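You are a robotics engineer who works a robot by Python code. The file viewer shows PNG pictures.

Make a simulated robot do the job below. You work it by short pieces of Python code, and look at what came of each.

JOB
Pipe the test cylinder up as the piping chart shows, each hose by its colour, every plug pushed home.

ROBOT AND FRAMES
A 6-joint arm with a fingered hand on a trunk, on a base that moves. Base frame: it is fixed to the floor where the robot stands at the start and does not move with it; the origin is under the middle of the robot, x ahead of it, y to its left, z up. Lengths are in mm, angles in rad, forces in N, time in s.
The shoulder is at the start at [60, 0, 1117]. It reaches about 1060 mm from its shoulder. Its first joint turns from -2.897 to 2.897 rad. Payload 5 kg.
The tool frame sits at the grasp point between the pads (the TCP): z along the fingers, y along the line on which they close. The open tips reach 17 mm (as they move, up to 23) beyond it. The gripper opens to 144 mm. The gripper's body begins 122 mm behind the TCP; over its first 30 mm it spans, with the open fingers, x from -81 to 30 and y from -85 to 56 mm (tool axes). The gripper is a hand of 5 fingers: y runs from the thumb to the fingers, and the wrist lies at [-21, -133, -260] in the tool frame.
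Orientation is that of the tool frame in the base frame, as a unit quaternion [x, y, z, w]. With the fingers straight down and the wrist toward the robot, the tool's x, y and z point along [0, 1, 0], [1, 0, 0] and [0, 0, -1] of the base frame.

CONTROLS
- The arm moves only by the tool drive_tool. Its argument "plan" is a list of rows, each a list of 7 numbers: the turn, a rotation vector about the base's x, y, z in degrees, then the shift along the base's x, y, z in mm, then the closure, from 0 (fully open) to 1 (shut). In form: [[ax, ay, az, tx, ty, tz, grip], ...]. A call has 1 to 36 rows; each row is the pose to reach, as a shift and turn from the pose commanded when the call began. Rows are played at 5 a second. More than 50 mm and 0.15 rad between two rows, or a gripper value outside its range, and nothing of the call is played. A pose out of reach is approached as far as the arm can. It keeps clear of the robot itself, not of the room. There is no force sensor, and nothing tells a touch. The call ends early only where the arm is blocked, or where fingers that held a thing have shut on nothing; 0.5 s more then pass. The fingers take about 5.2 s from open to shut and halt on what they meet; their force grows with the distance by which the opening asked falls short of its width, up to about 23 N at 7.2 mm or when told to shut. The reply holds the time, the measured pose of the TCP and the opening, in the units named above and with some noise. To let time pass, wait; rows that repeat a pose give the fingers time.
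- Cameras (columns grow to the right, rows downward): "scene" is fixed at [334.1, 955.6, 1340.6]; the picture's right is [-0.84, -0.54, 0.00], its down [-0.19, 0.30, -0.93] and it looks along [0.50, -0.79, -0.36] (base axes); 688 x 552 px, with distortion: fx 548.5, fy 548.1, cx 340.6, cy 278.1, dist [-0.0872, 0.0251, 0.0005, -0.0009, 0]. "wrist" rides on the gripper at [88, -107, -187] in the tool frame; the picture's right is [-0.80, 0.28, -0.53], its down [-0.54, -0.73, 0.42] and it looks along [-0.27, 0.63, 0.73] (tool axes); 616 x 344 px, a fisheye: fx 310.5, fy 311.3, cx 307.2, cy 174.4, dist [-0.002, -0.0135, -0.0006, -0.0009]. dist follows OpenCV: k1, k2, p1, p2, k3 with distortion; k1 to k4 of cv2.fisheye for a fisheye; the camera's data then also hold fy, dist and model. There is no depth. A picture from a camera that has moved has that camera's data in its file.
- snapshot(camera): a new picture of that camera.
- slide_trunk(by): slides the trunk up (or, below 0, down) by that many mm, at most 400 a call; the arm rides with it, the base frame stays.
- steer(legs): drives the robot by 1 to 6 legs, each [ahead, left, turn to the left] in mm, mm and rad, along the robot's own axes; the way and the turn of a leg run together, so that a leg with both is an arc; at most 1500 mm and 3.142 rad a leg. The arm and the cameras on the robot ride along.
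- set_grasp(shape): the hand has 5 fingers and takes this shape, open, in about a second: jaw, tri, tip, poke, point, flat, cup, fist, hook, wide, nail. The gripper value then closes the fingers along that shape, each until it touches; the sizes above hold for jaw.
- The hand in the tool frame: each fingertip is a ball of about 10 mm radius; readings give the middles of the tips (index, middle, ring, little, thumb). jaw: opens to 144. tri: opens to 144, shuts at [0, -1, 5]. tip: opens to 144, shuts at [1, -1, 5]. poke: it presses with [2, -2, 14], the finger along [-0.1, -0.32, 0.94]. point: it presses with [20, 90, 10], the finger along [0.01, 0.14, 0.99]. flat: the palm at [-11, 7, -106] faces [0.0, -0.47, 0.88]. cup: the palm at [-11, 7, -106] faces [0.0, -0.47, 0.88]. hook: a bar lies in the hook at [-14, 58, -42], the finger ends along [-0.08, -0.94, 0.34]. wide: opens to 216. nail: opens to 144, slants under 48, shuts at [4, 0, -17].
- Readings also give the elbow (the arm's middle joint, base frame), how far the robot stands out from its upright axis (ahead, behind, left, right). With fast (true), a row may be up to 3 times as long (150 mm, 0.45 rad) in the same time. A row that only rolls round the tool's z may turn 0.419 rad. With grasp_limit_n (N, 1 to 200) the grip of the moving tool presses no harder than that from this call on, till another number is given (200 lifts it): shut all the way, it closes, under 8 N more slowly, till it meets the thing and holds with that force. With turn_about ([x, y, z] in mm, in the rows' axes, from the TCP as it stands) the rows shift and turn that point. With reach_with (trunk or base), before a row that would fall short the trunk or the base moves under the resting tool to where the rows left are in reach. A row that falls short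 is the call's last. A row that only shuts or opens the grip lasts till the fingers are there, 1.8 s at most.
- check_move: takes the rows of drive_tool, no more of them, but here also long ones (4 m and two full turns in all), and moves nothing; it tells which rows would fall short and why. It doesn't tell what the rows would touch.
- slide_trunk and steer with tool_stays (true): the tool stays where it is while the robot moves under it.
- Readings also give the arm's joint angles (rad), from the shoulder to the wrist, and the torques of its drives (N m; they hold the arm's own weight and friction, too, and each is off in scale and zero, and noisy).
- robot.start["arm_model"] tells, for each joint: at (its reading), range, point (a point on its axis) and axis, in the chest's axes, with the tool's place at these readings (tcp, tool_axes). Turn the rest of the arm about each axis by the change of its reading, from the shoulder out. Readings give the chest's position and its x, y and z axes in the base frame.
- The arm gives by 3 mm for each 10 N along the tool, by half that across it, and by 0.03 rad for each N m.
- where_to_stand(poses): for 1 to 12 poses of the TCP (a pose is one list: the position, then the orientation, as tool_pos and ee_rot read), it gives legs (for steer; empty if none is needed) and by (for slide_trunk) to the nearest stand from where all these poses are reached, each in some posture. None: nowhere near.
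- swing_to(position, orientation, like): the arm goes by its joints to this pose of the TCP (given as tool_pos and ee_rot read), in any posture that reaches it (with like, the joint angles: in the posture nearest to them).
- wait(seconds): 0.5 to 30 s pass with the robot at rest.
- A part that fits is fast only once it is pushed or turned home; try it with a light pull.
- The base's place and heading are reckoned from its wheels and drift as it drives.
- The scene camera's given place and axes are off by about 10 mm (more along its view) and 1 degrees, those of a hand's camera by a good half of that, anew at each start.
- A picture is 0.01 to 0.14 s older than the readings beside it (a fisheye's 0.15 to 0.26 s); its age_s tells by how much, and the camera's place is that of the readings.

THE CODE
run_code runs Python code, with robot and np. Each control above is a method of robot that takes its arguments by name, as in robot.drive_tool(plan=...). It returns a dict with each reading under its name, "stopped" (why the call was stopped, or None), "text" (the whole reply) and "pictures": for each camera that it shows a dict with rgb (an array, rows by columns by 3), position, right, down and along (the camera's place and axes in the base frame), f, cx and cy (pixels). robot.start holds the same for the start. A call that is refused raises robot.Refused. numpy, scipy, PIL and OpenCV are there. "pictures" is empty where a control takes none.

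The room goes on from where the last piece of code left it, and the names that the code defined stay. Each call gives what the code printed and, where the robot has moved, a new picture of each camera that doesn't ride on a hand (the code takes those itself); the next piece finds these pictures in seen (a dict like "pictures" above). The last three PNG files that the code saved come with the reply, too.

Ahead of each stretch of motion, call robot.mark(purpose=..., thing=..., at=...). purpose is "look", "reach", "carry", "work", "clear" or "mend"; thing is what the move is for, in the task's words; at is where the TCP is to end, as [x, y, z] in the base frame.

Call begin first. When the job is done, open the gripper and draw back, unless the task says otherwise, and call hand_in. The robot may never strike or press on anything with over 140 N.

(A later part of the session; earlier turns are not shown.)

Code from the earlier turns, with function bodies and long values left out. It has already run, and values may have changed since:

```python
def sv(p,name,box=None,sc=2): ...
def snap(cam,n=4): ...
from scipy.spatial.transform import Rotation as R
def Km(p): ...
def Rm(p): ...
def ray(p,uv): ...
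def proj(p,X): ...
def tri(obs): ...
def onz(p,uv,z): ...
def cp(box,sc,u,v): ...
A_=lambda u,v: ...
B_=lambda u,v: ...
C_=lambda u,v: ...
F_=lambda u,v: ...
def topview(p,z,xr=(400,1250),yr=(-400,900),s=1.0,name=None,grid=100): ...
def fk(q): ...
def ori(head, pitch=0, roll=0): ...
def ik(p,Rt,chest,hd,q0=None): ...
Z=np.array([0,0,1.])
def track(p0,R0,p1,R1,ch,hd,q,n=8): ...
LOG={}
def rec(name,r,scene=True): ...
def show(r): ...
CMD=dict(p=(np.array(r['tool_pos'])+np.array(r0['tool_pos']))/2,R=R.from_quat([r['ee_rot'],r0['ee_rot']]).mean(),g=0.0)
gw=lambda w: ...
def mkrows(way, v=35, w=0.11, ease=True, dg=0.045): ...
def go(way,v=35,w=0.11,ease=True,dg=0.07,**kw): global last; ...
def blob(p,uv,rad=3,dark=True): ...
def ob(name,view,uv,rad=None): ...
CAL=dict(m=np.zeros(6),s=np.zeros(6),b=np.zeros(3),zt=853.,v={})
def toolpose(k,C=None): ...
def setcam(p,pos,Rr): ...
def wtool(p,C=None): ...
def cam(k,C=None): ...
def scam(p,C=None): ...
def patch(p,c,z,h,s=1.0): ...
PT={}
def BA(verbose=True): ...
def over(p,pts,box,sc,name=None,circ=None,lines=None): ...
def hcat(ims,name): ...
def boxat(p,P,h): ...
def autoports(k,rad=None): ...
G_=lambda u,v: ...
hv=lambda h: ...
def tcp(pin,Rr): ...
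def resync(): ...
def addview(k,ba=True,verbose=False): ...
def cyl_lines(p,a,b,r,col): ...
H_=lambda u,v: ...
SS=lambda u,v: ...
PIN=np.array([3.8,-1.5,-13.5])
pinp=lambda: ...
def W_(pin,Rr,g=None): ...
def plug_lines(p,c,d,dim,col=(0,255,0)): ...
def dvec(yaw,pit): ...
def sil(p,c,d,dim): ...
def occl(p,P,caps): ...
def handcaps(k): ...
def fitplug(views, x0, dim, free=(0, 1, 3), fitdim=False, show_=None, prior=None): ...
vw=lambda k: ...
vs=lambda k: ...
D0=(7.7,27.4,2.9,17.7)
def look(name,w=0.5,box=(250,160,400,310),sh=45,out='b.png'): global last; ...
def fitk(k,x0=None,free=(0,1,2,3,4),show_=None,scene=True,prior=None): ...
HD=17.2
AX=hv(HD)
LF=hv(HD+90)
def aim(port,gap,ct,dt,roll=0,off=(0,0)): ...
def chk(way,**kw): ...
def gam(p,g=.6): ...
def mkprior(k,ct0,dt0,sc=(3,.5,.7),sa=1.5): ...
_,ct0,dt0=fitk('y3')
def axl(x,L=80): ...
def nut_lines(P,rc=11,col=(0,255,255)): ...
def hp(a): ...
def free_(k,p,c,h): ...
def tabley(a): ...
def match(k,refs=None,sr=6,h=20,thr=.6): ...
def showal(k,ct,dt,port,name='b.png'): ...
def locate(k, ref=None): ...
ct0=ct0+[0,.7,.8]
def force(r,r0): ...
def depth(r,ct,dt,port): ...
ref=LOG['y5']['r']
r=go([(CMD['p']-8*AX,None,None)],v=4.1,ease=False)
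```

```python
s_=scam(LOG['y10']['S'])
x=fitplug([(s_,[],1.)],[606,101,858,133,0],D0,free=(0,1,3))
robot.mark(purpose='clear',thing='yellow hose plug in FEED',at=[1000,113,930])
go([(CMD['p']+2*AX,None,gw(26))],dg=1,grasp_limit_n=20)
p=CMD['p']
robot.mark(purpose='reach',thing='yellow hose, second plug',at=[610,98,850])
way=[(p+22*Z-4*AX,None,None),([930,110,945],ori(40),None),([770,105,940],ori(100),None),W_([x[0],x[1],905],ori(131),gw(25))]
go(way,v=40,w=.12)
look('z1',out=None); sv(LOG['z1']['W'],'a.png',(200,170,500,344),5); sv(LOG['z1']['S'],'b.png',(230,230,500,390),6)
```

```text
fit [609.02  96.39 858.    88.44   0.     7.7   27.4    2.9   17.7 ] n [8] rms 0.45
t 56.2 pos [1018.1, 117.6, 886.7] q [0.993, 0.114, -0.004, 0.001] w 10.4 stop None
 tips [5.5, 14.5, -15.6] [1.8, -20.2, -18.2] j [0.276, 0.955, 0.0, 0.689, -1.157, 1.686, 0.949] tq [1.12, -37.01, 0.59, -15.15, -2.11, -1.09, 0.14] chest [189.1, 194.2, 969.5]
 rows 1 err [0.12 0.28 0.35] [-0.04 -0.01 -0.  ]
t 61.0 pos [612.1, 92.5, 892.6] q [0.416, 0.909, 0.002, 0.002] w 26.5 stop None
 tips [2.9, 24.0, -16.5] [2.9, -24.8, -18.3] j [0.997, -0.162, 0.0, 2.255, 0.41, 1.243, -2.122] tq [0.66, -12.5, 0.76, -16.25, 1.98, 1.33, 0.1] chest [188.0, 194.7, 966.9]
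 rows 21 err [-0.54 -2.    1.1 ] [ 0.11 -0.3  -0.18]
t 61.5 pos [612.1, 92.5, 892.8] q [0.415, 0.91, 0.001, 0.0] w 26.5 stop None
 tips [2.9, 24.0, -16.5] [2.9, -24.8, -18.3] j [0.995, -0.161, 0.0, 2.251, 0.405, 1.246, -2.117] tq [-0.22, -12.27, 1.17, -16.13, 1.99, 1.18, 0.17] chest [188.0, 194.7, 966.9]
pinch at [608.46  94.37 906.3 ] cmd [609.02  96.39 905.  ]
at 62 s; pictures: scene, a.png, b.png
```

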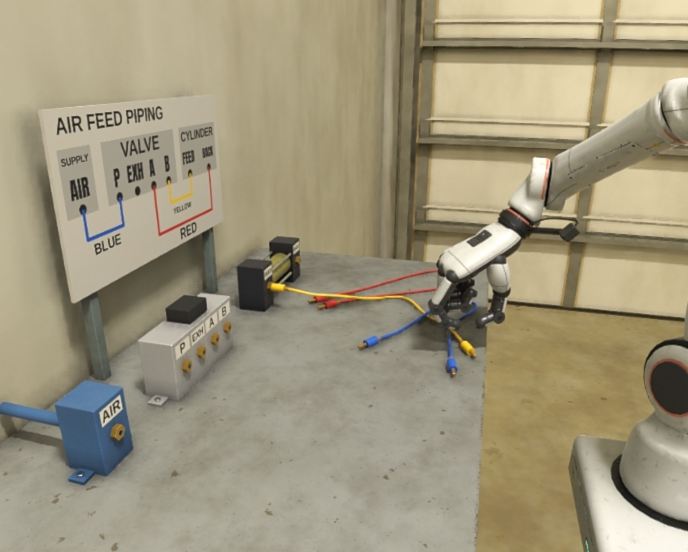

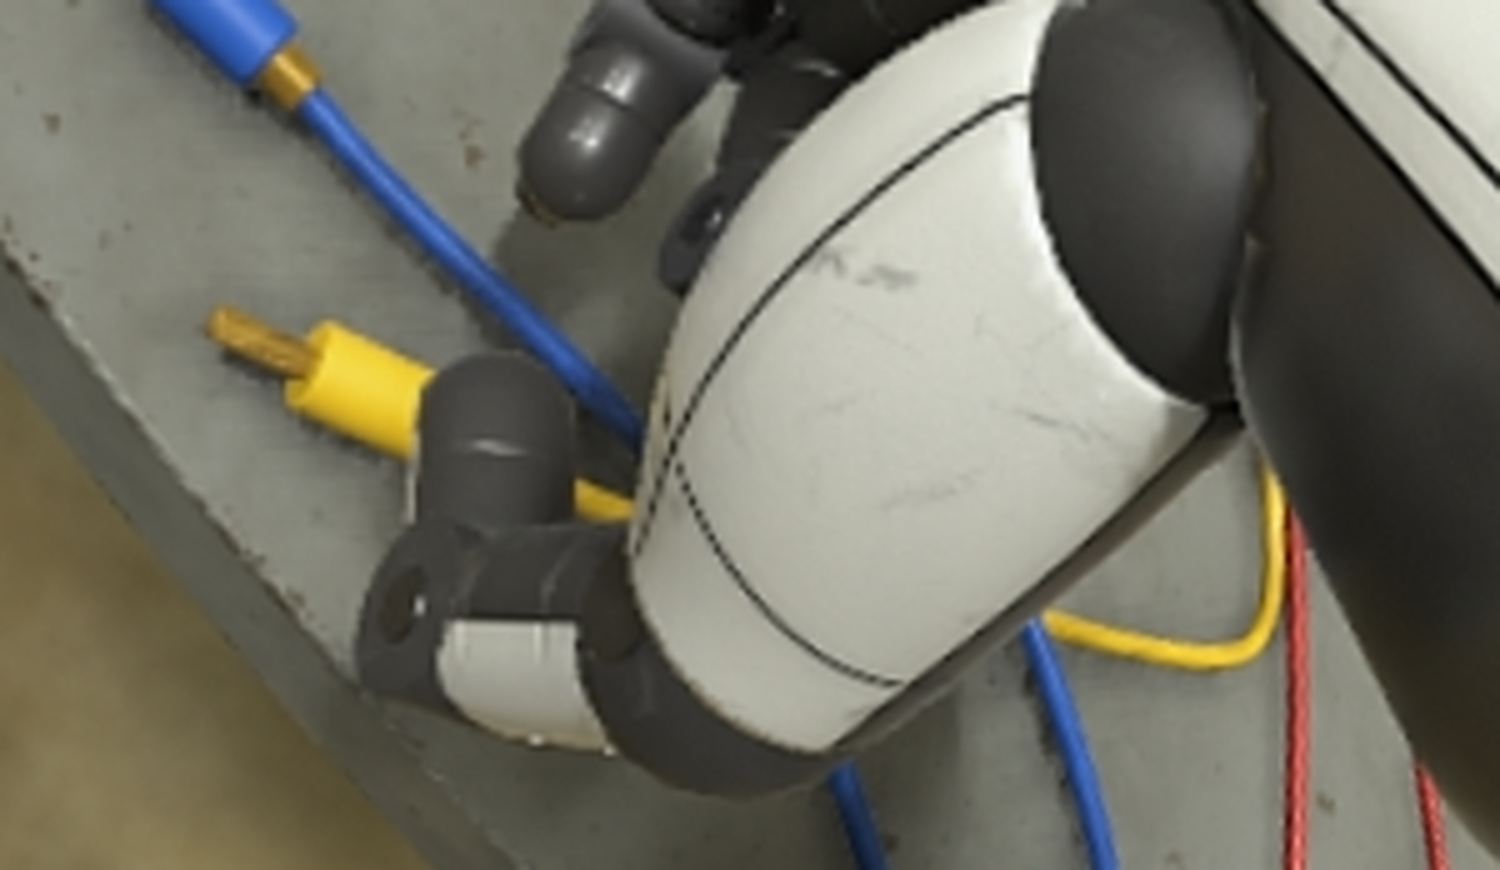

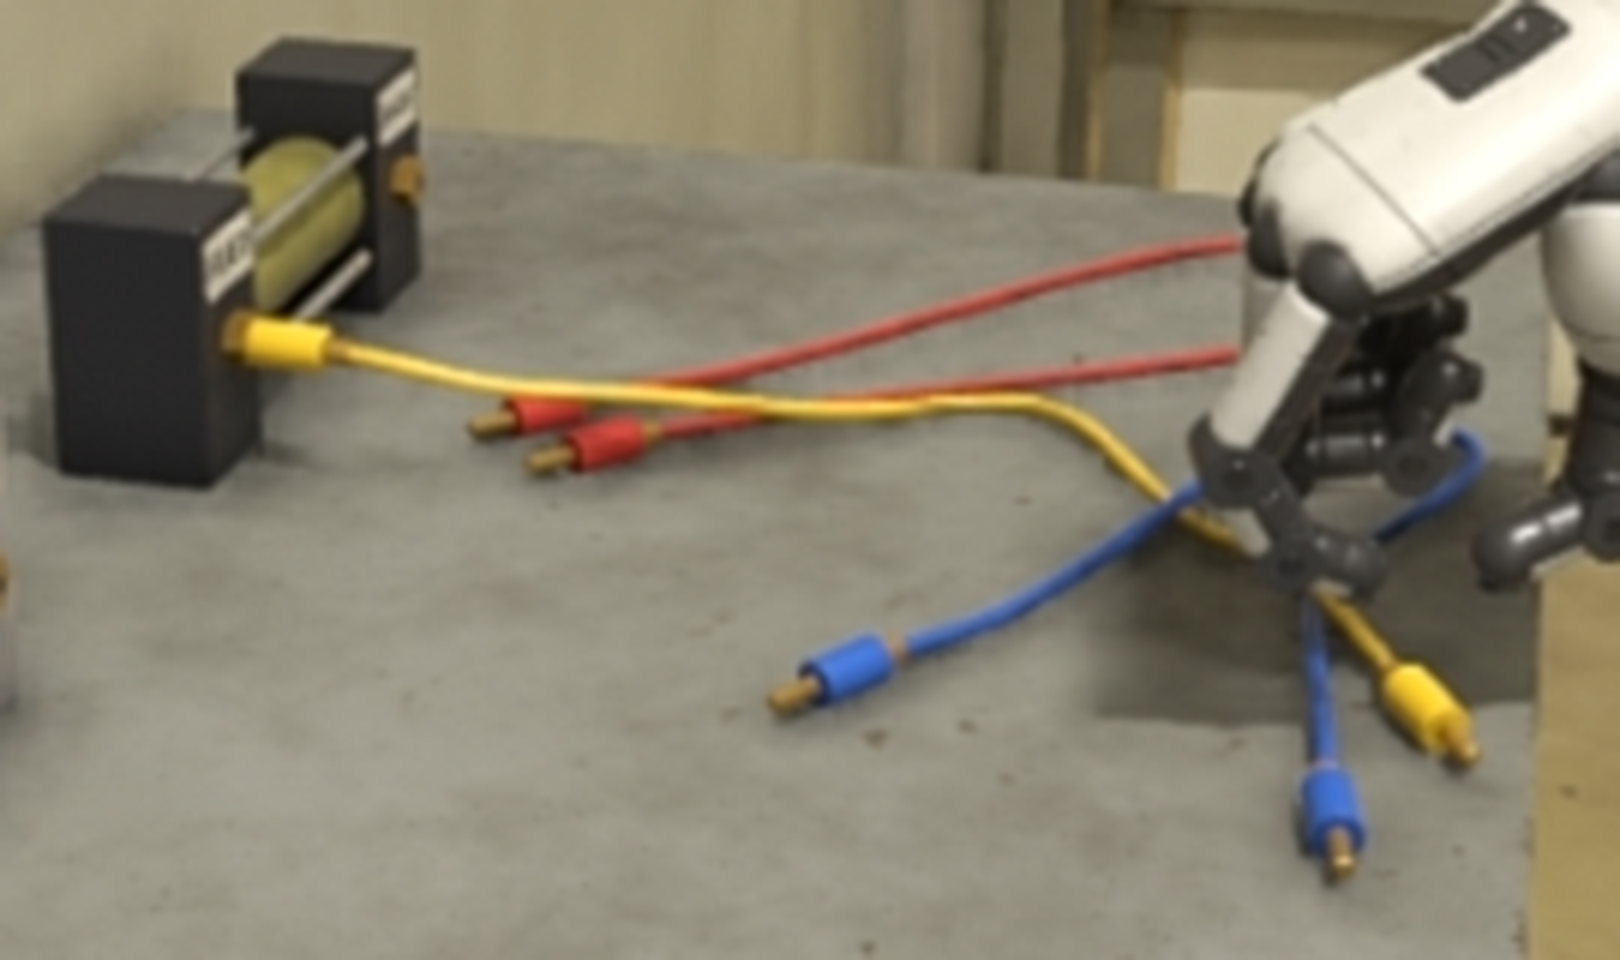

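```python
locate('z1'); c=cam('z1'); K_=lambda u,v:cp((200,170),5,u,v)
a=onz(c,K_(219,323),858); b=onz(c,K_(310,360),858); d=(a-b)/np.linalg.norm(a-b)
x=fitplug([vw('z1'),vs('z1')],[*(a-31.4*d),np.degrees(np.arctan2(d[1],d[0])),0],D0,free=(0,1,2,3),show_='a.png')
d=hv(x[3]);n_=hv(x[3]-90)
for uv in ((400,200),(480,285),(540,340),(620,420)): q=onz(c,K_(*uv),853.5)-x[:3]; print('hose',q@d,q@n_)
for uv in ((40,290),(250,560),(400,740)): q=onz(c,K_(*uv),850); print('edge u',q@AX,(q-x[:3])@d,(q-x[:3])@n_)
print(x[:3]@AX)
s_=scam(LOG['z1']['S']); P=PT['FEED']
xf=fitplug([(s_,[],1.)],[*(P-14*AX),HD,0],D0,free=(0,2)); print((xf[:3]-P)@AX,xf[2]-P[2])
over(s_,[P],boxat(s_,P-15*AX,20),20,'b.png',lines=nut_lines(P)+plug_lines(s_,P-14*AX,AX,D0))
topview(s_,853,(520,1120),(-300,500),1.5,'c.png')
```

```text
locate 43 [-1.16  1.14 -0.18  0.08 -1.85 -1.52] 0.5
fit [606.33  92.2  858.43 136.52   0.     7.7   27.4    2.9   17.7 ] n [38, 46] rms 0.34
hose 4.71468820394294 39.437537158084176
hose -15.199789051707693 31.03891773608883
hose -29.98321775762421 26.165282896467392
hose -50.603818617054756 18.007100564286468
edge u 572.8253963637968 58.771261618261214 -5.585450906191874
edge u 572.455597280092 10.64774557315967 -33.0379885557159
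edge u 571.719761701045 -23.630666824509937 -53.13429020597614
606.4753559710161
fit [1021.6   120.81  899.73   17.2     0.      7.7    27.4     2.9    17.7 ] n [31] rms 0.53
-13.054483898530929 0.3818313045613877
at 62 s; pictures: a.png, b.png, c.png
```

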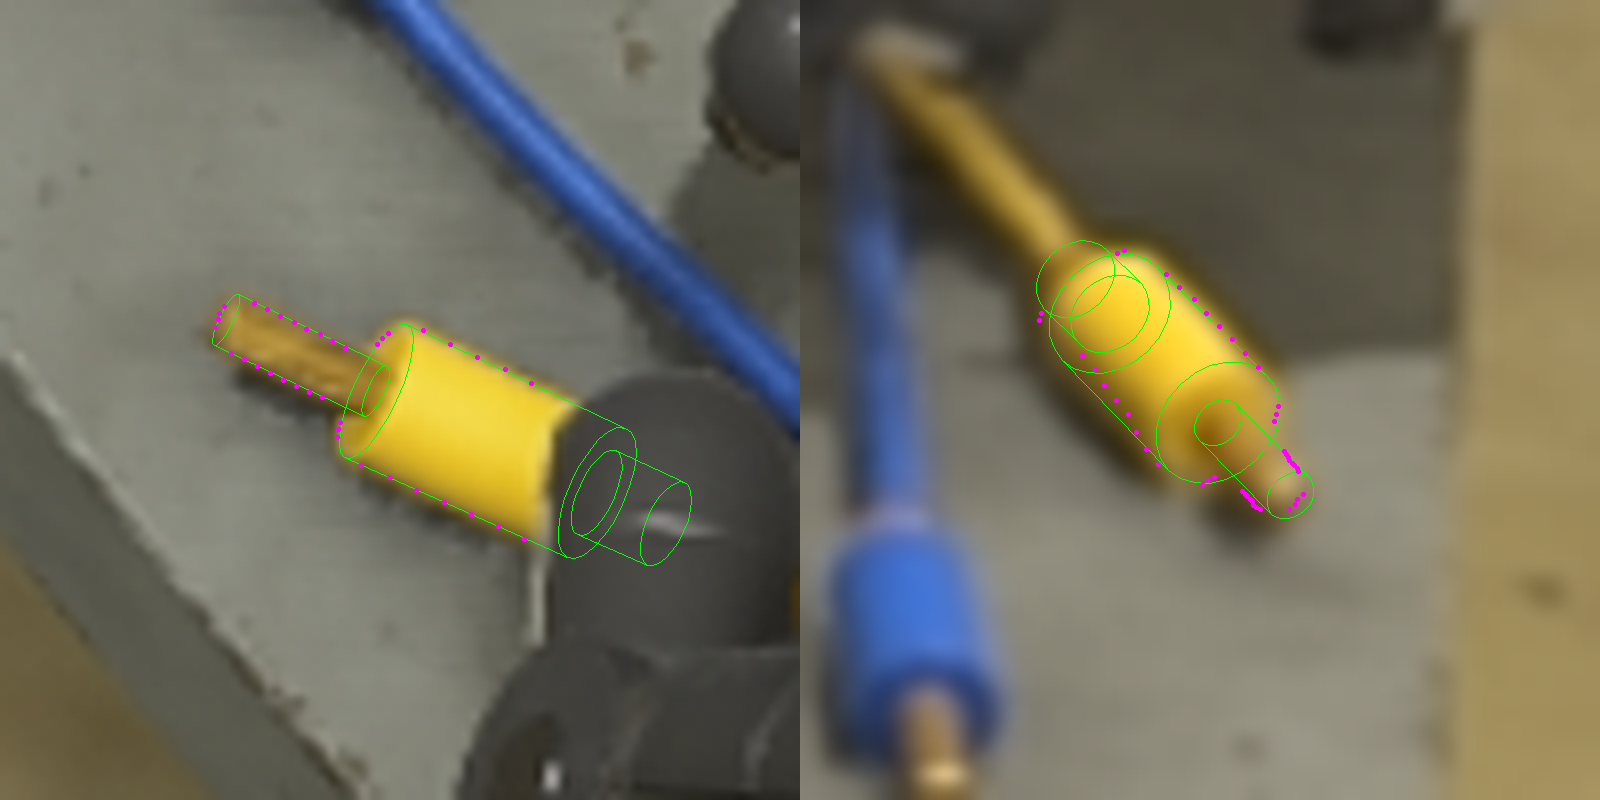

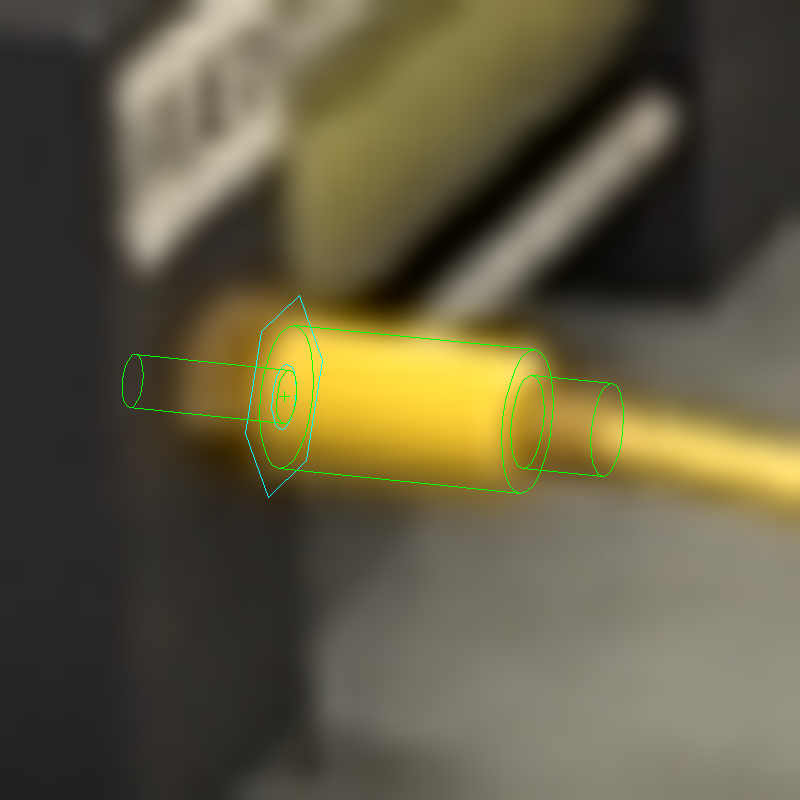

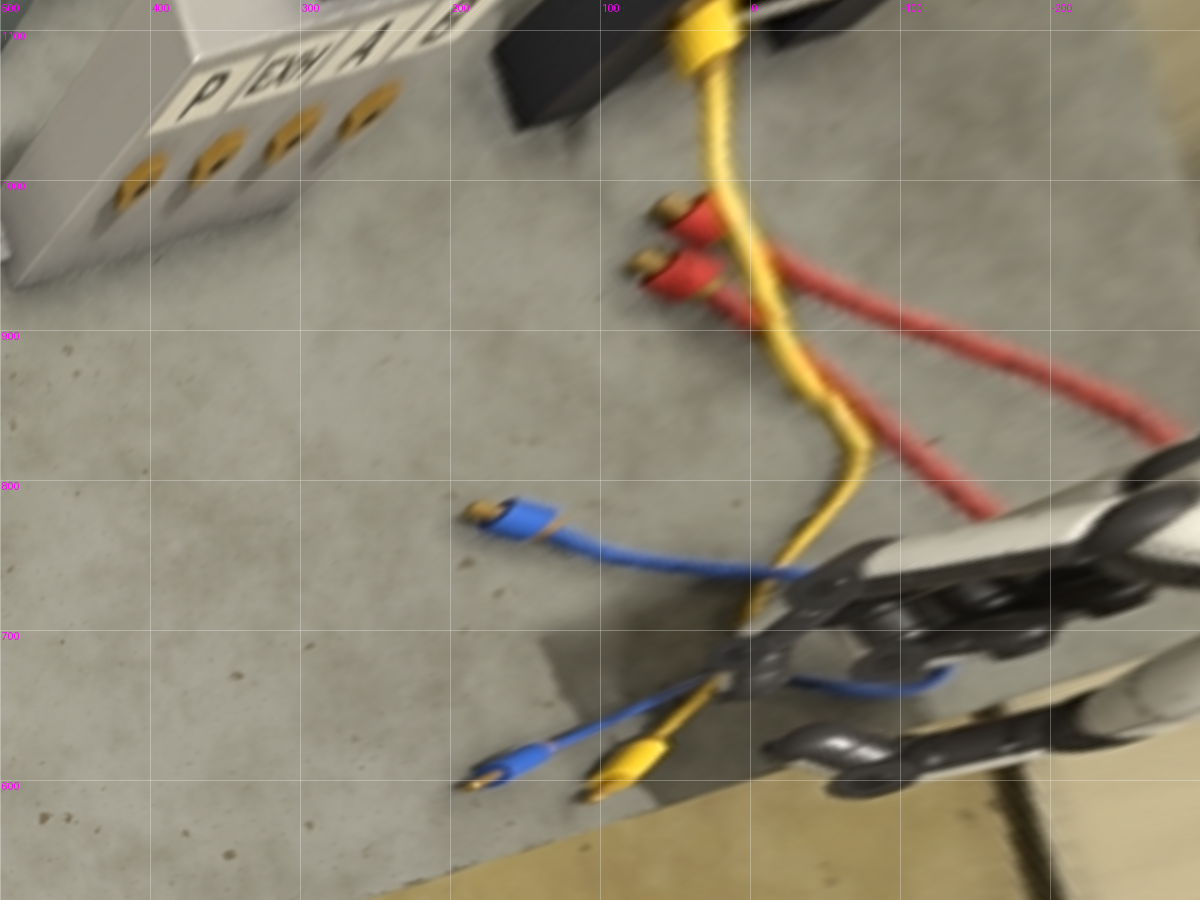

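```python
g=np.array([*x[:2],857.7])-2*d+[1.2,.2,0]; Rg=ori(134,0,-5)
go([W_(g+20*Z,Rg,gw(23)),W_(g,Rg)],v=12)
look('z2'); 
```

```text
t 63.4 pos [612.1, 89.4, 844.5] q [0.392, 0.919, 0.041, 0.017] w 24.5 stop None
 tips [4.0, 22.4, -16.1] [3.1, -23.5, -17.7] j [1.058, -0.044, 0.0, 2.3, 0.548, 1.223, -2.372] tq [0.33, -14.07, 0.91, -14.2, 2.04, 1.68, 0.14] chest [188.0, 194.6, 966.9]
 rows 5 err [-1.44 -0.75  0.12] [ 0.1  -0.03 -0.2 ]
t 64.0 pos [612.2, 89.3, 844.5] q [0.392, 0.919, 0.041, 0.017] w 24.5 stop None
 tips [4.0, 22.4, -16.1] [3.1, -23.5, -17.7] j [1.058, -0.044, 0.0, 2.3, 0.548, 1.223, -2.372] tq [0.7, -15.37, 0.4, -14.05, 2.01, 1.56, -0.02] chest [188.0, 194.6, 966.9]
pinch at [607.65  90.18 857.82] cmd [608.98  91.03 857.7 ]
at 64 s; pictures: scene, b.png
```

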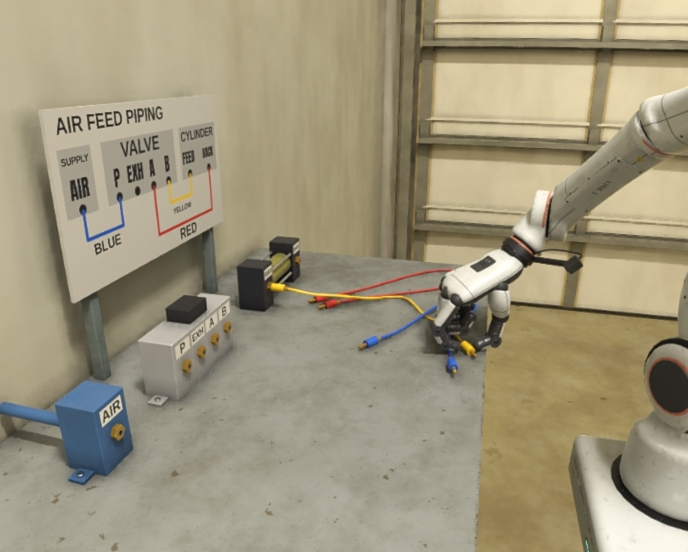

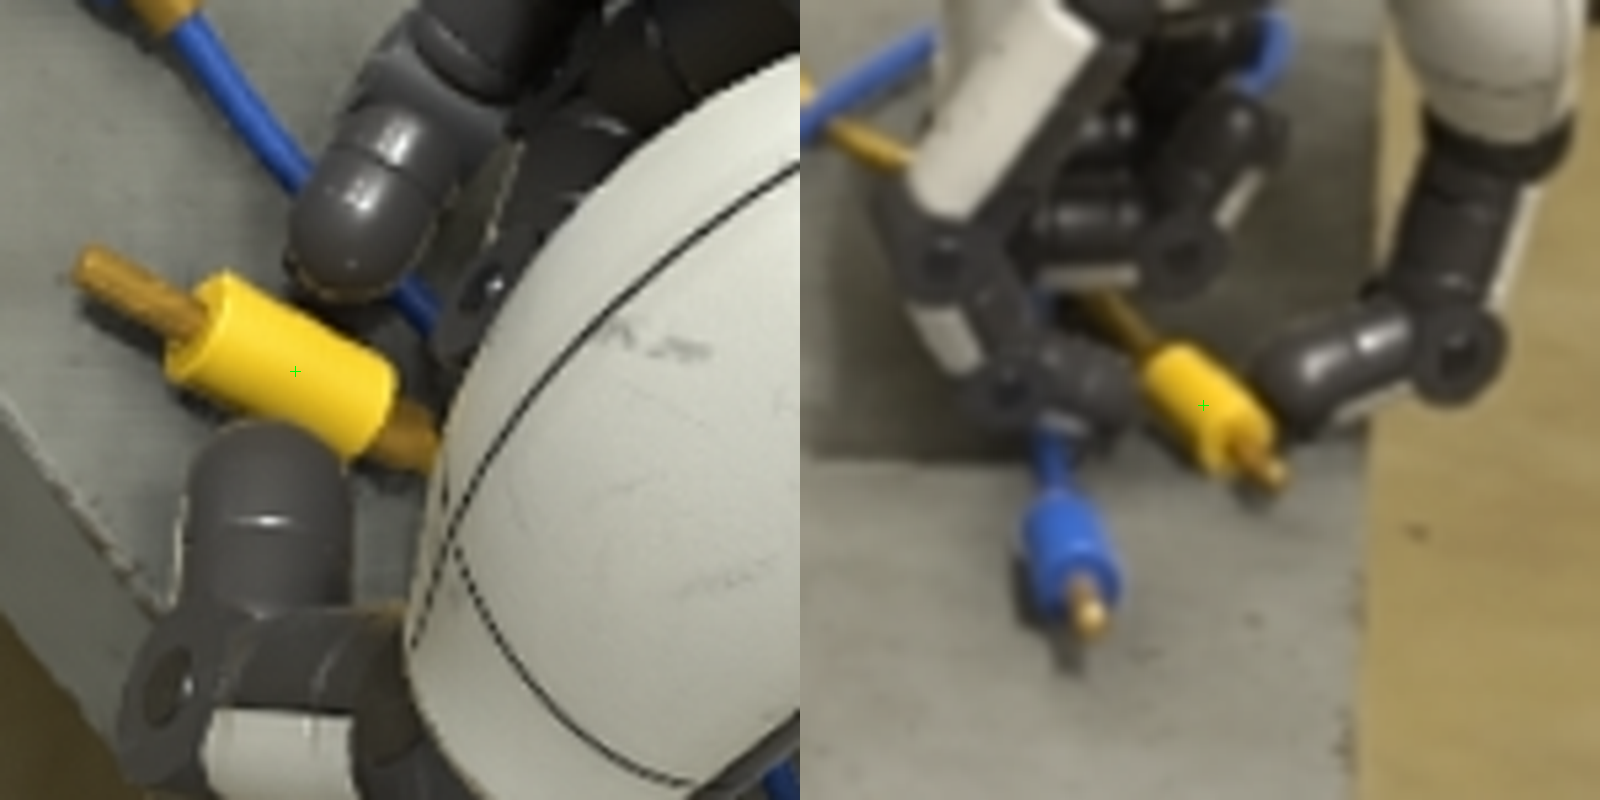

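```python
go([(None,None,1.0)],dg=1,grasp_limit_n=5)
look('z3',w=0,out=None); 
robot.mark(purpose='carry',thing='yellow hose plug to valve port B',at=[916,305,886])
go([(CMD['p']+[0,0,14],None,None)],v=7.1,grasp_limit_n=20)
look('z4'); locate('z4'); x,ct,dt=fitk('z4',show_='a.png')
```

```text
t 65.3 pos [612.4, 89.3, 844.2] q [0.392, 0.919, 0.041, 0.017] w 10.8 stop None
 tips [4.0, 14.0, -16.5] [2.7, -17.4, -17.9] j [1.058, -0.042, 0.0, 2.3, 0.548, 1.223, -2.372] tq [0.3, -13.45, 0.97, -15.01, 2.0, 1.62, 0.06] chest [188.0, 194.6, 966.9]
 rows 1 err [-1.14 -0.85 -0.18] [ 0.1  -0.03 -0.2 ]
pinch at [607.85  90.18 857.52] cmd [608.98  91.03 857.7 ]
t 66.2 pos [614.5, 91.3, 858.8] q [0.392, 0.919, 0.041, 0.017] w 8.7 stop None
 tips [6.7, 12.9, -16.0] [3.2, -16.8, -17.6] j [1.052, -0.068, 0.0, 2.288, 0.525, 1.25, -2.346] tq [-0.06, -14.12, 0.71, -14.78, 2.07, 1.75, 0.18] chest [188.0, 194.6, 966.9]
 rows 2 err [0.96 1.15 0.42] [ 0.1  -0.03 -0.2 ]
t 66.8 pos [614.5, 91.4, 858.8] q [0.392, 0.919, 0.041, 0.018] w 8.4 stop None
 tips [6.7, 12.9, -16.0] [3.2, -16.8, -17.6] j [1.052, -0.068, 0.0, 2.288, 0.524, 1.25, -2.346] tq [-0.02, -13.93, 0.19, -14.06, 2.17, 1.71, 0.25] chest [188.0, 194.6, 966.9]
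pinch at [609.94  92.28 872.12] cmd [608.98  91.03 871.7 ]
locate 26 [-0.48  0.36 -0.42  0.69 -0.37  0.83] 1.13
fit [606.78  94.25 871.92 143.03   0.75   7.7   27.4    2.9   17.7 ] n [36, 38] rms 0.27
 in tool [  6.82  -2.28 -13.8 ] dir deg [-9.07 -1.51] tip [ 37.82  -7.23 -14.63]
at 67 s; pictures: scene, b.png, a.png
```

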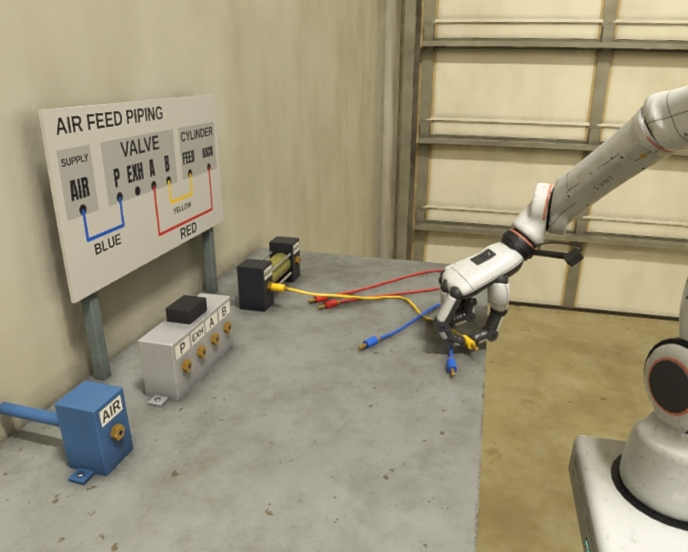

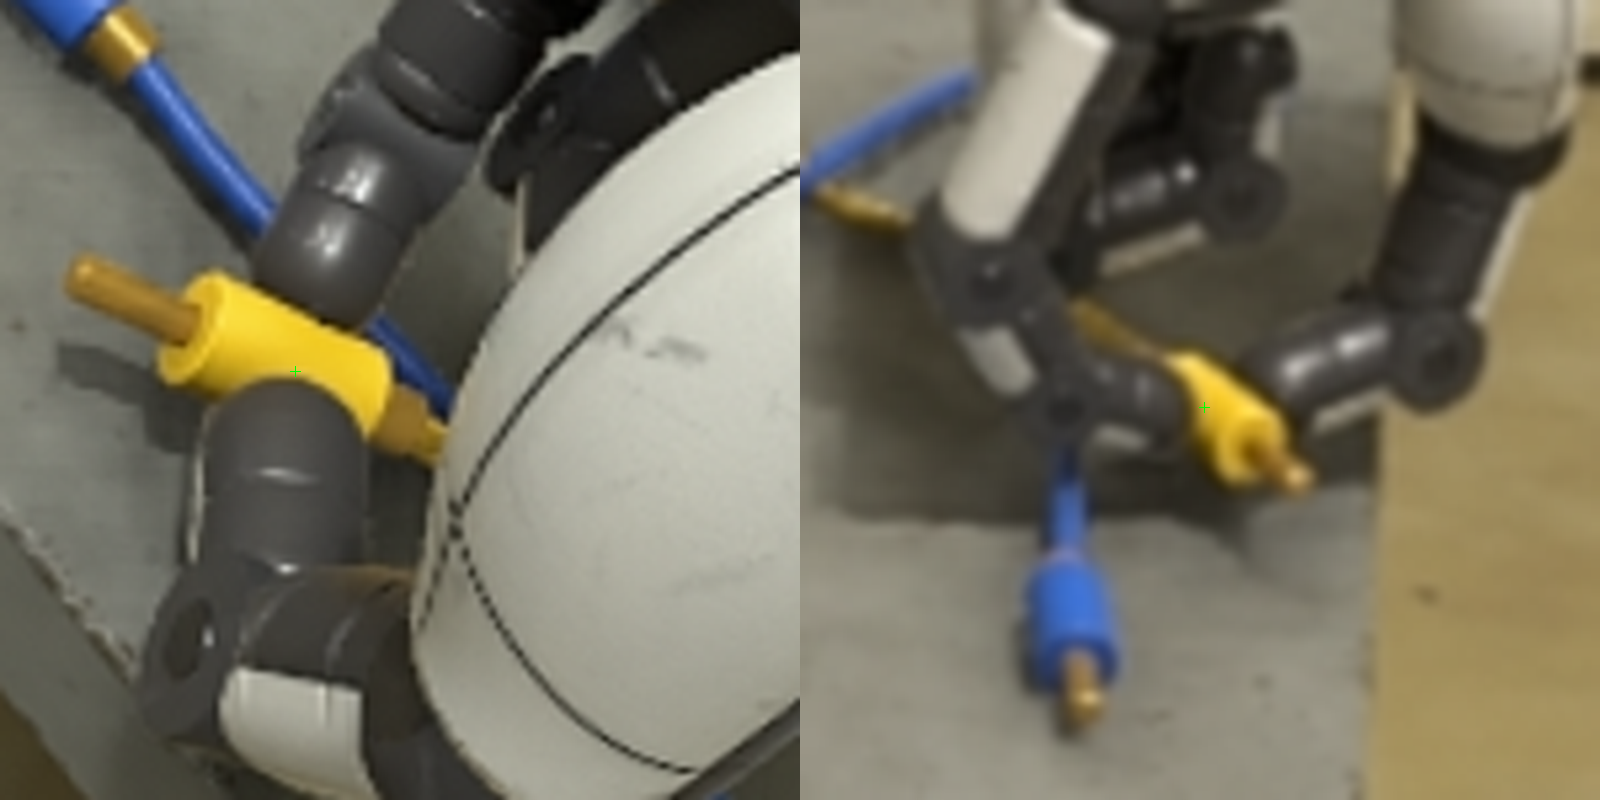

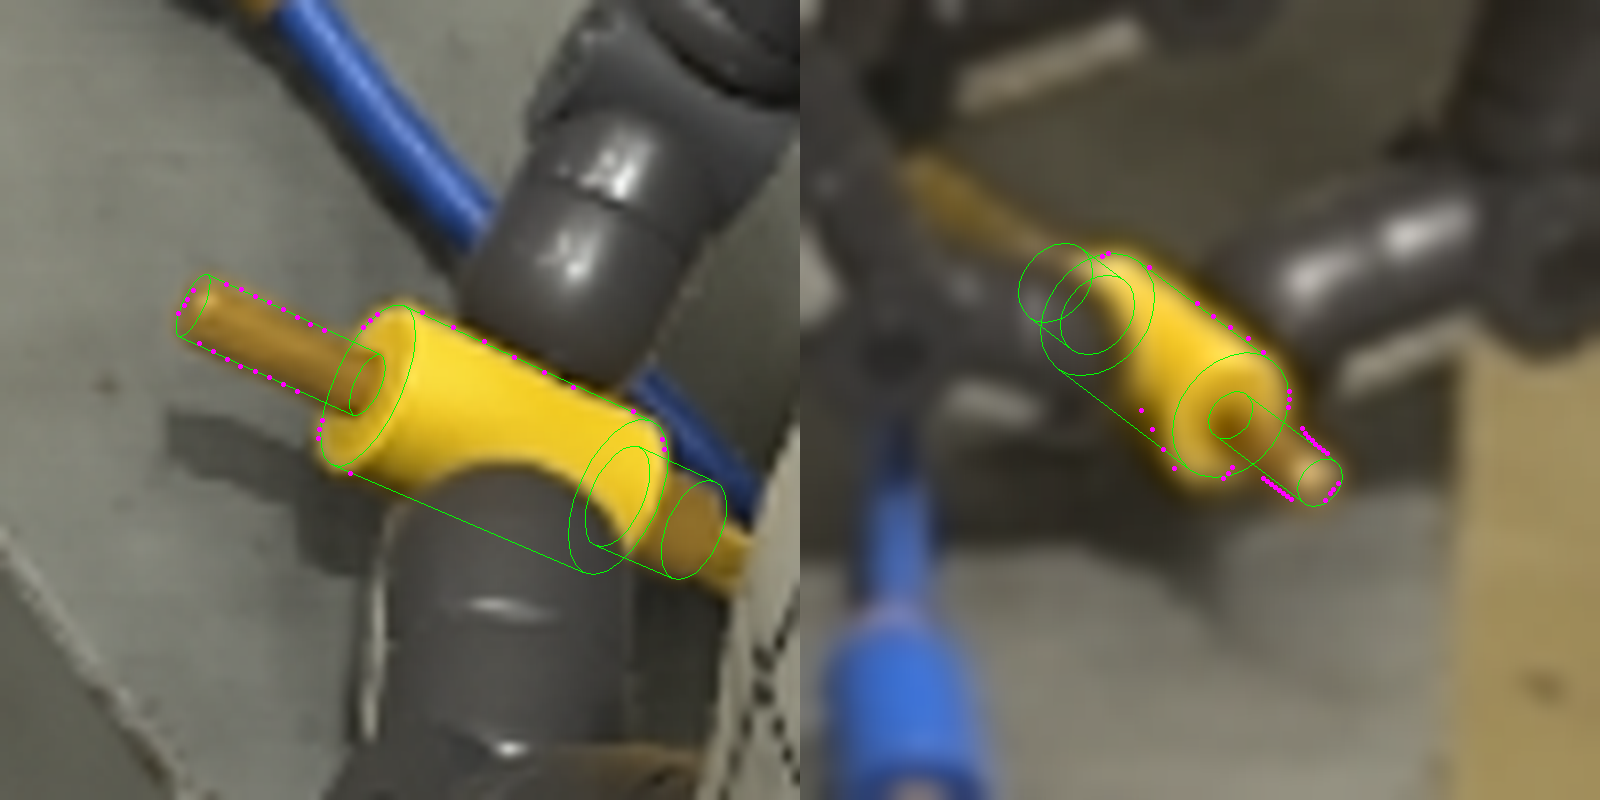

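```python
Sx=cam('S')
for nm,a,b,c_ in [('topFR',C_(598,461),F_(668,243),F_(397,72)),('topFL',C_(250,752),F_(466,95),F_(117,110)),('solFL',C_(350,547),F_(557,122),F_(205,56)),('solFR',C_(457,470),F_(614,167),F_(292,43))]:
    X,e=tri([(Sx,a),(cam('tr'),b),(cam('bl1'),c_)]); q=X-PT['B']; print(nm,q@AX,q@LF,q[2],e)
ct0,dt0=ct,dt
p,Rr=aim('B',20,ct0,dt0,40); p0=CMD['p']
way=[([640,125,880],ori(112),None),([690,215,868],ori(88),None),([770,290,872],ori(52,0,15),None),(p,Rr,None)]
chk(way)
over(scam(LOG['y4']['S']),[],(220,150,360,320),6,'a.png')
```

```text
topFR 9.842495064547348 -27.728740801600118 48.7165071298258 [-0.25 -0.39 -0.24  0.24  0.01  0.06]
topFL 10.15051335860767 169.21027320219721 48.395136619433515 [-0.05 -0.05  0.67 -0.16 -0.33  0.53]
solFL 17.716189614489984 99.9338836690284 72.49086333708954 [ 0.44  0.65  0.17 -0.53  0.16 -0.2 ]
solFR 17.316754602065828 42.33536020586643 72.11070183126651 [ 0.02  0.25  1.58 -0.09 -0.88  0.72]
[[ 1.03 -0.1   0.    2.3   0.54  1.2  -2.25  0.  ]
 [ 0.97 -0.18 -0.    2.33  0.56  1.07 -2.02  0.  ]
 [ 0.86 -0.24  0.    2.36  0.55  0.9  -1.7   0.  ]
 [ 0.68 -0.29 -0.    2.41  0.5   0.66 -1.26  0.  ]
 [ 0.42 -0.28 -0.    2.42  0.1   0.42 -0.39  0.  ]
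 [ 0.24 -0.16 -0.    2.3  -0.44  0.54  0.38  0.  ]
 [ 0.15 -0.02 -0.    2.12 -0.61  0.77  0.68  0.  ]
 [ 0.11  0.14 -0.    1.91 -0.66  1.01  0.81  0.  ]
 [ 0.14  0.29 -0.    1.7  -0.6   1.2   0.81  0.  ]
 [ 0.17  0.42 -0.    1.49 -0.57  1.39  0.82  0.  ]
 [ 0.2   0.55 -0.    1.29 -0.56  1.57  0.82  0.  ]
 [ 0.23  0.68 -0.    1.1  -0.57  1.74  0.82  0.  ]
 [ 0.26  0.81 -0.    0.87 -0.6   1.93  0.81  0.  ]]
25 every row is in reach
fingertips at the last pose, as now bent (base frame): [[923.0, 295.0, 893.0], [919.0, 264.0, 956.0], [898.0, 255.0, 969.0], [882.0, 249.0, 977.0], [919.0, 317.0, 913.0]]
at 67 s; pictures: scene, a.png
```

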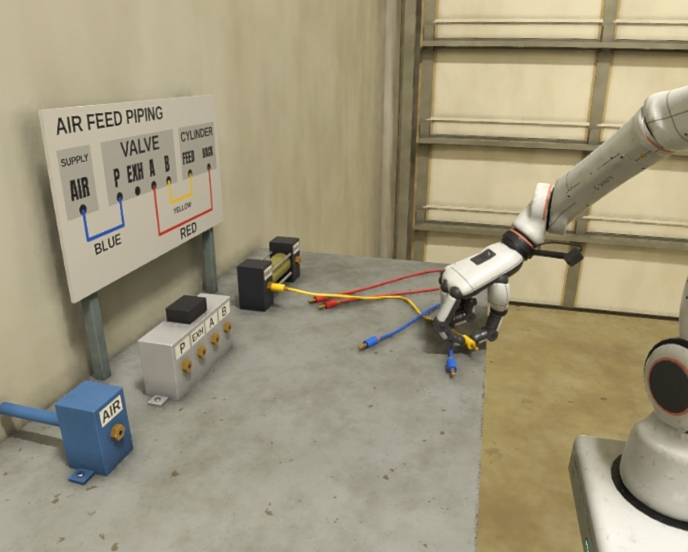

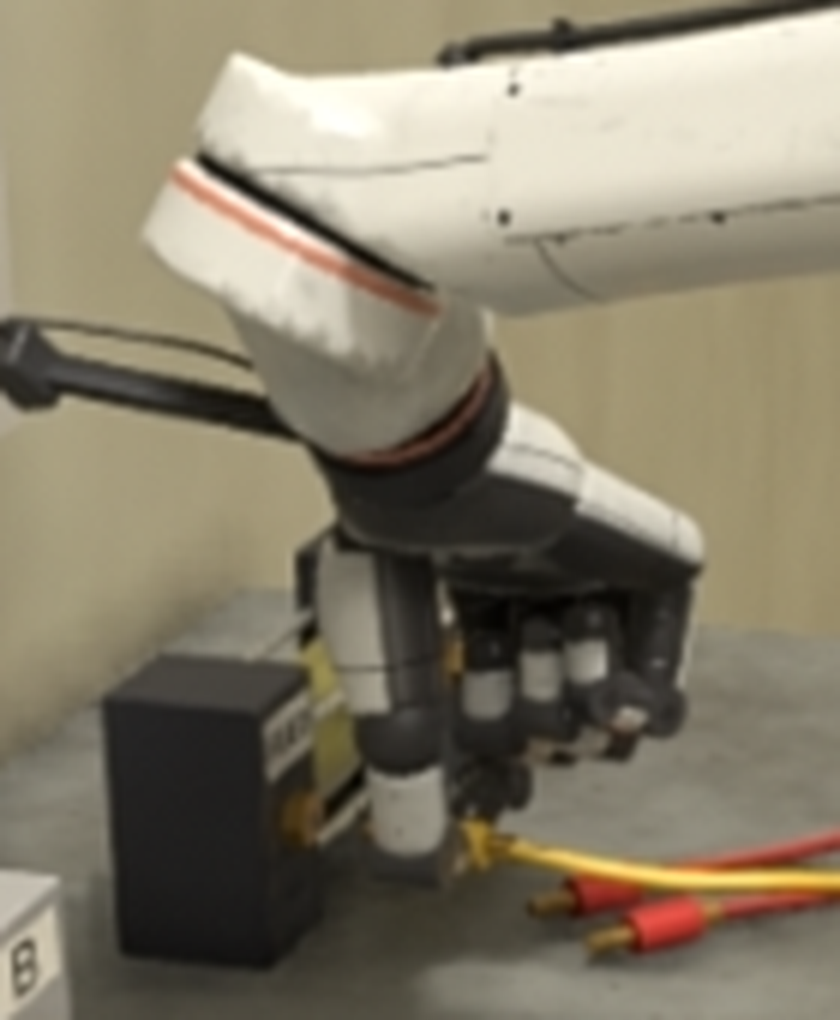

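```python
go(way)
look('z5'); locate('z5'); e=showal('z5',ct0,dt0,'B','a.png'); sv(LOG['z5']['W'],'c.png')
```

```text
t 73.2 pos [913.2, 312.8, 889.4] q [0.937, 0.072, -0.091, -0.33] w 8.3 stop None
 tips [6.7, 12.9, -16.0] [3.2, -16.8, -17.6] j [0.26, 0.801, 0.0, 0.883, -0.599, 1.927, 0.808] tq [-0.05, -35.23, 0.74, -16.61, 0.04, 0.38, 0.13] chest [189.1, 195.2, 968.3]
 rows 25 err [ 0.   -0.83  0.89] [-0.14  0.05  0.14]
t 73.8 pos [913.2, 312.9, 889.1] q [0.937, 0.073, -0.092, -0.33] w 8.3 stop None
 tips [6.7, 12.9, -16.0] [3.2, -16.8, -17.6] j [0.258, 0.803, 0.0, 0.883, -0.599, 1.929, 0.808] tq [0.34, -34.97, 0.85, -15.79, -0.06, 0.4, 0.13] chest [189.1, 195.2, 968.3]
pinch at [919.74 306.65 899.92] cmd [919.7  307.32 899.32]
locate 3 [-1.43  0.09 -1.12 -2.08  1.38  0.28] 0.91
tip-port: along -21.5 left 0.0 up -0.7; yaw 0.2 pitch -0.3
at 74 s; pictures: scene, b.png, a.png, c.png
```

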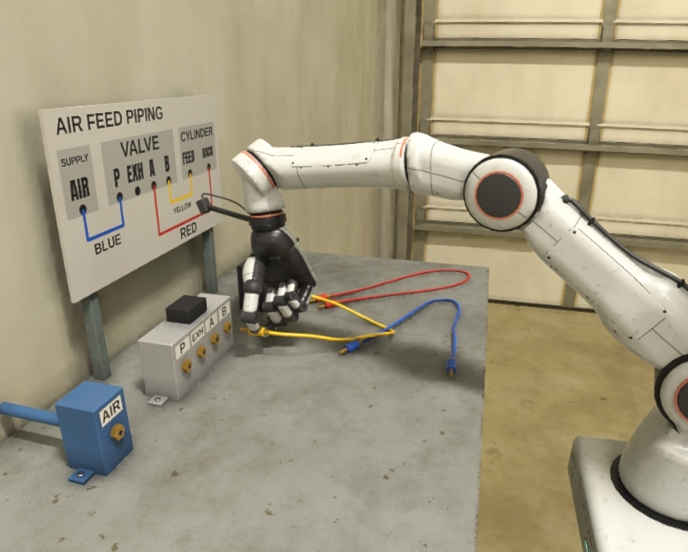

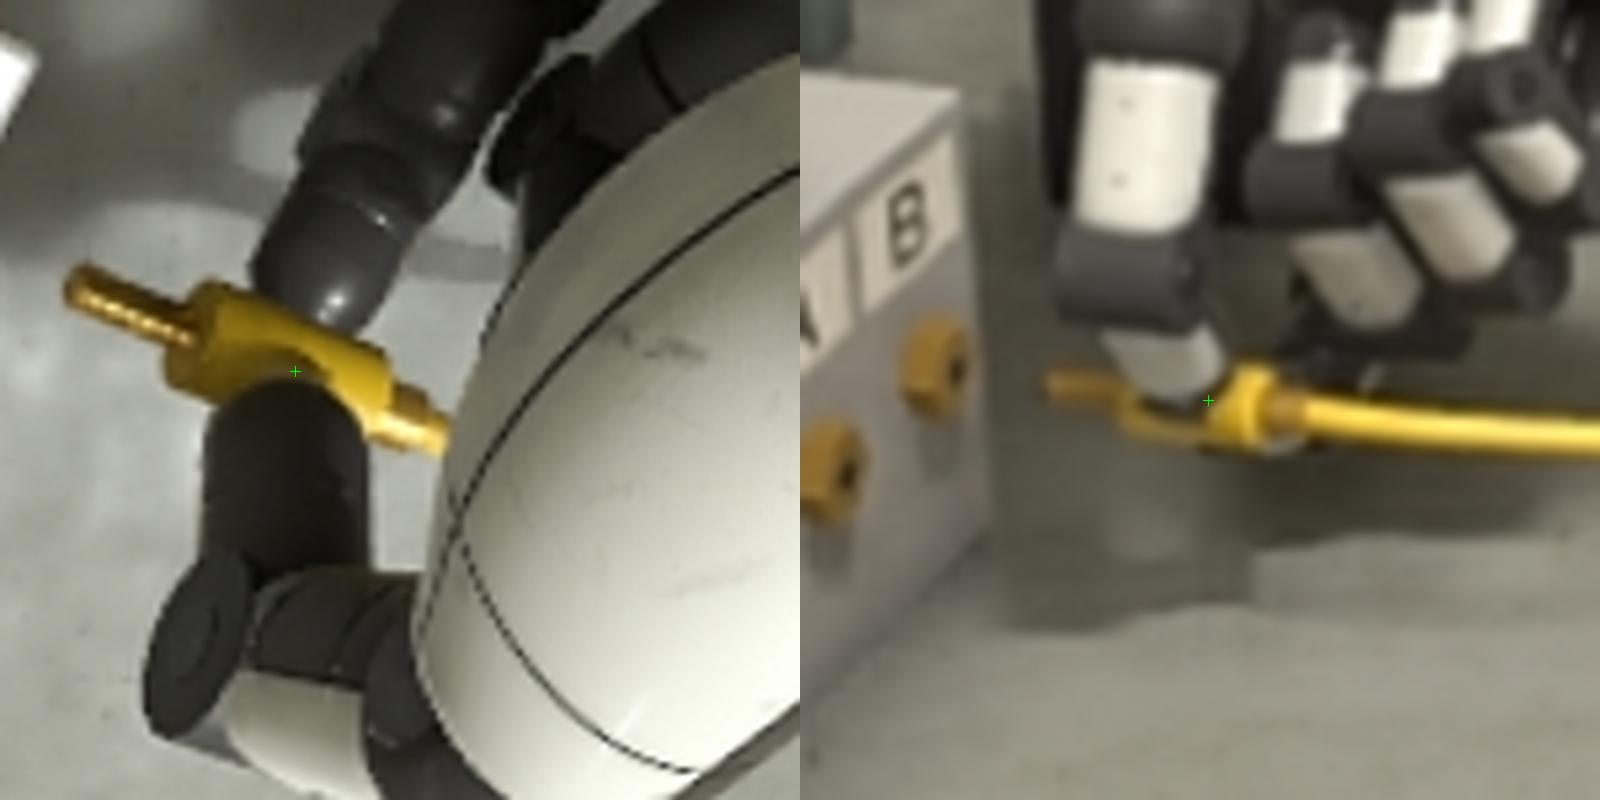

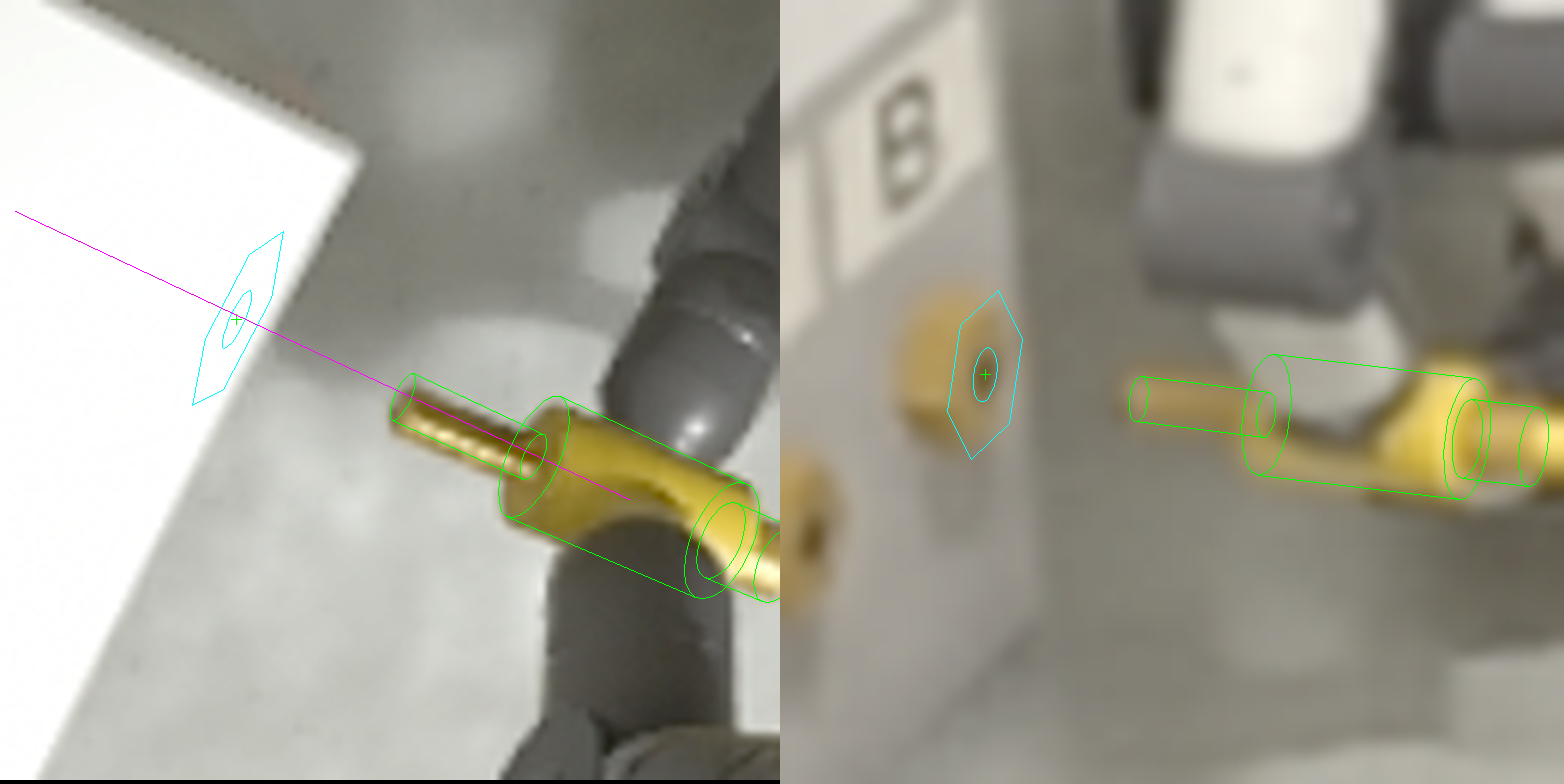

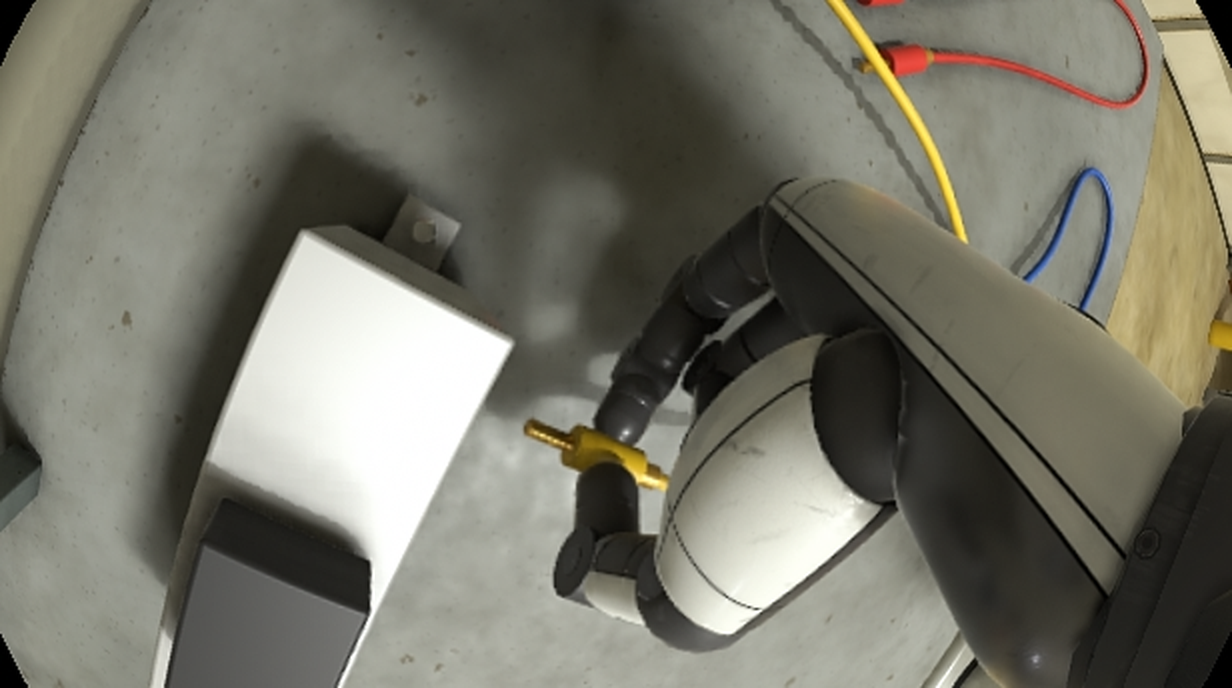

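```python
sv(snap('scene',8),'c.png',(280,270,480,390),8)
CAL['v']['z5']=np.zeros(6)
x,ct,dt=fitk('z5',prior=mkprior('z5',ct0,dt0,sa=2),show_='a.png'); e=showal('z5',ct,dt,'B')
c=cam('z5')
for nm,uv,h in (('topFR',F_(514,345),48.7),('solFR',F_(368,612),72.3)):
    q=onz(c,uv,PT['B'][2]+h)-PT['B']; print(nm,q@AX,q@LF)
```

```text
fit [921.55 308.25 899.84  18.08  -0.09   7.7   27.4    2.9   17.7 ] n [36, 36] rms 0.26
 in tool [  5.88  -2.55 -12.87] dir deg [-9.61 -1.13] tip [ 36.83  -7.79 -13.49]
tip-port: along -21.1 left 0.7 up 0.1; yaw 0.9 pitch -0.1
topFR 9.197085545632707 -26.36836424279537
solFR 17.550612940684992 44.24852920727887
at 74 s; pictures: c.png, a.png, b.png
```

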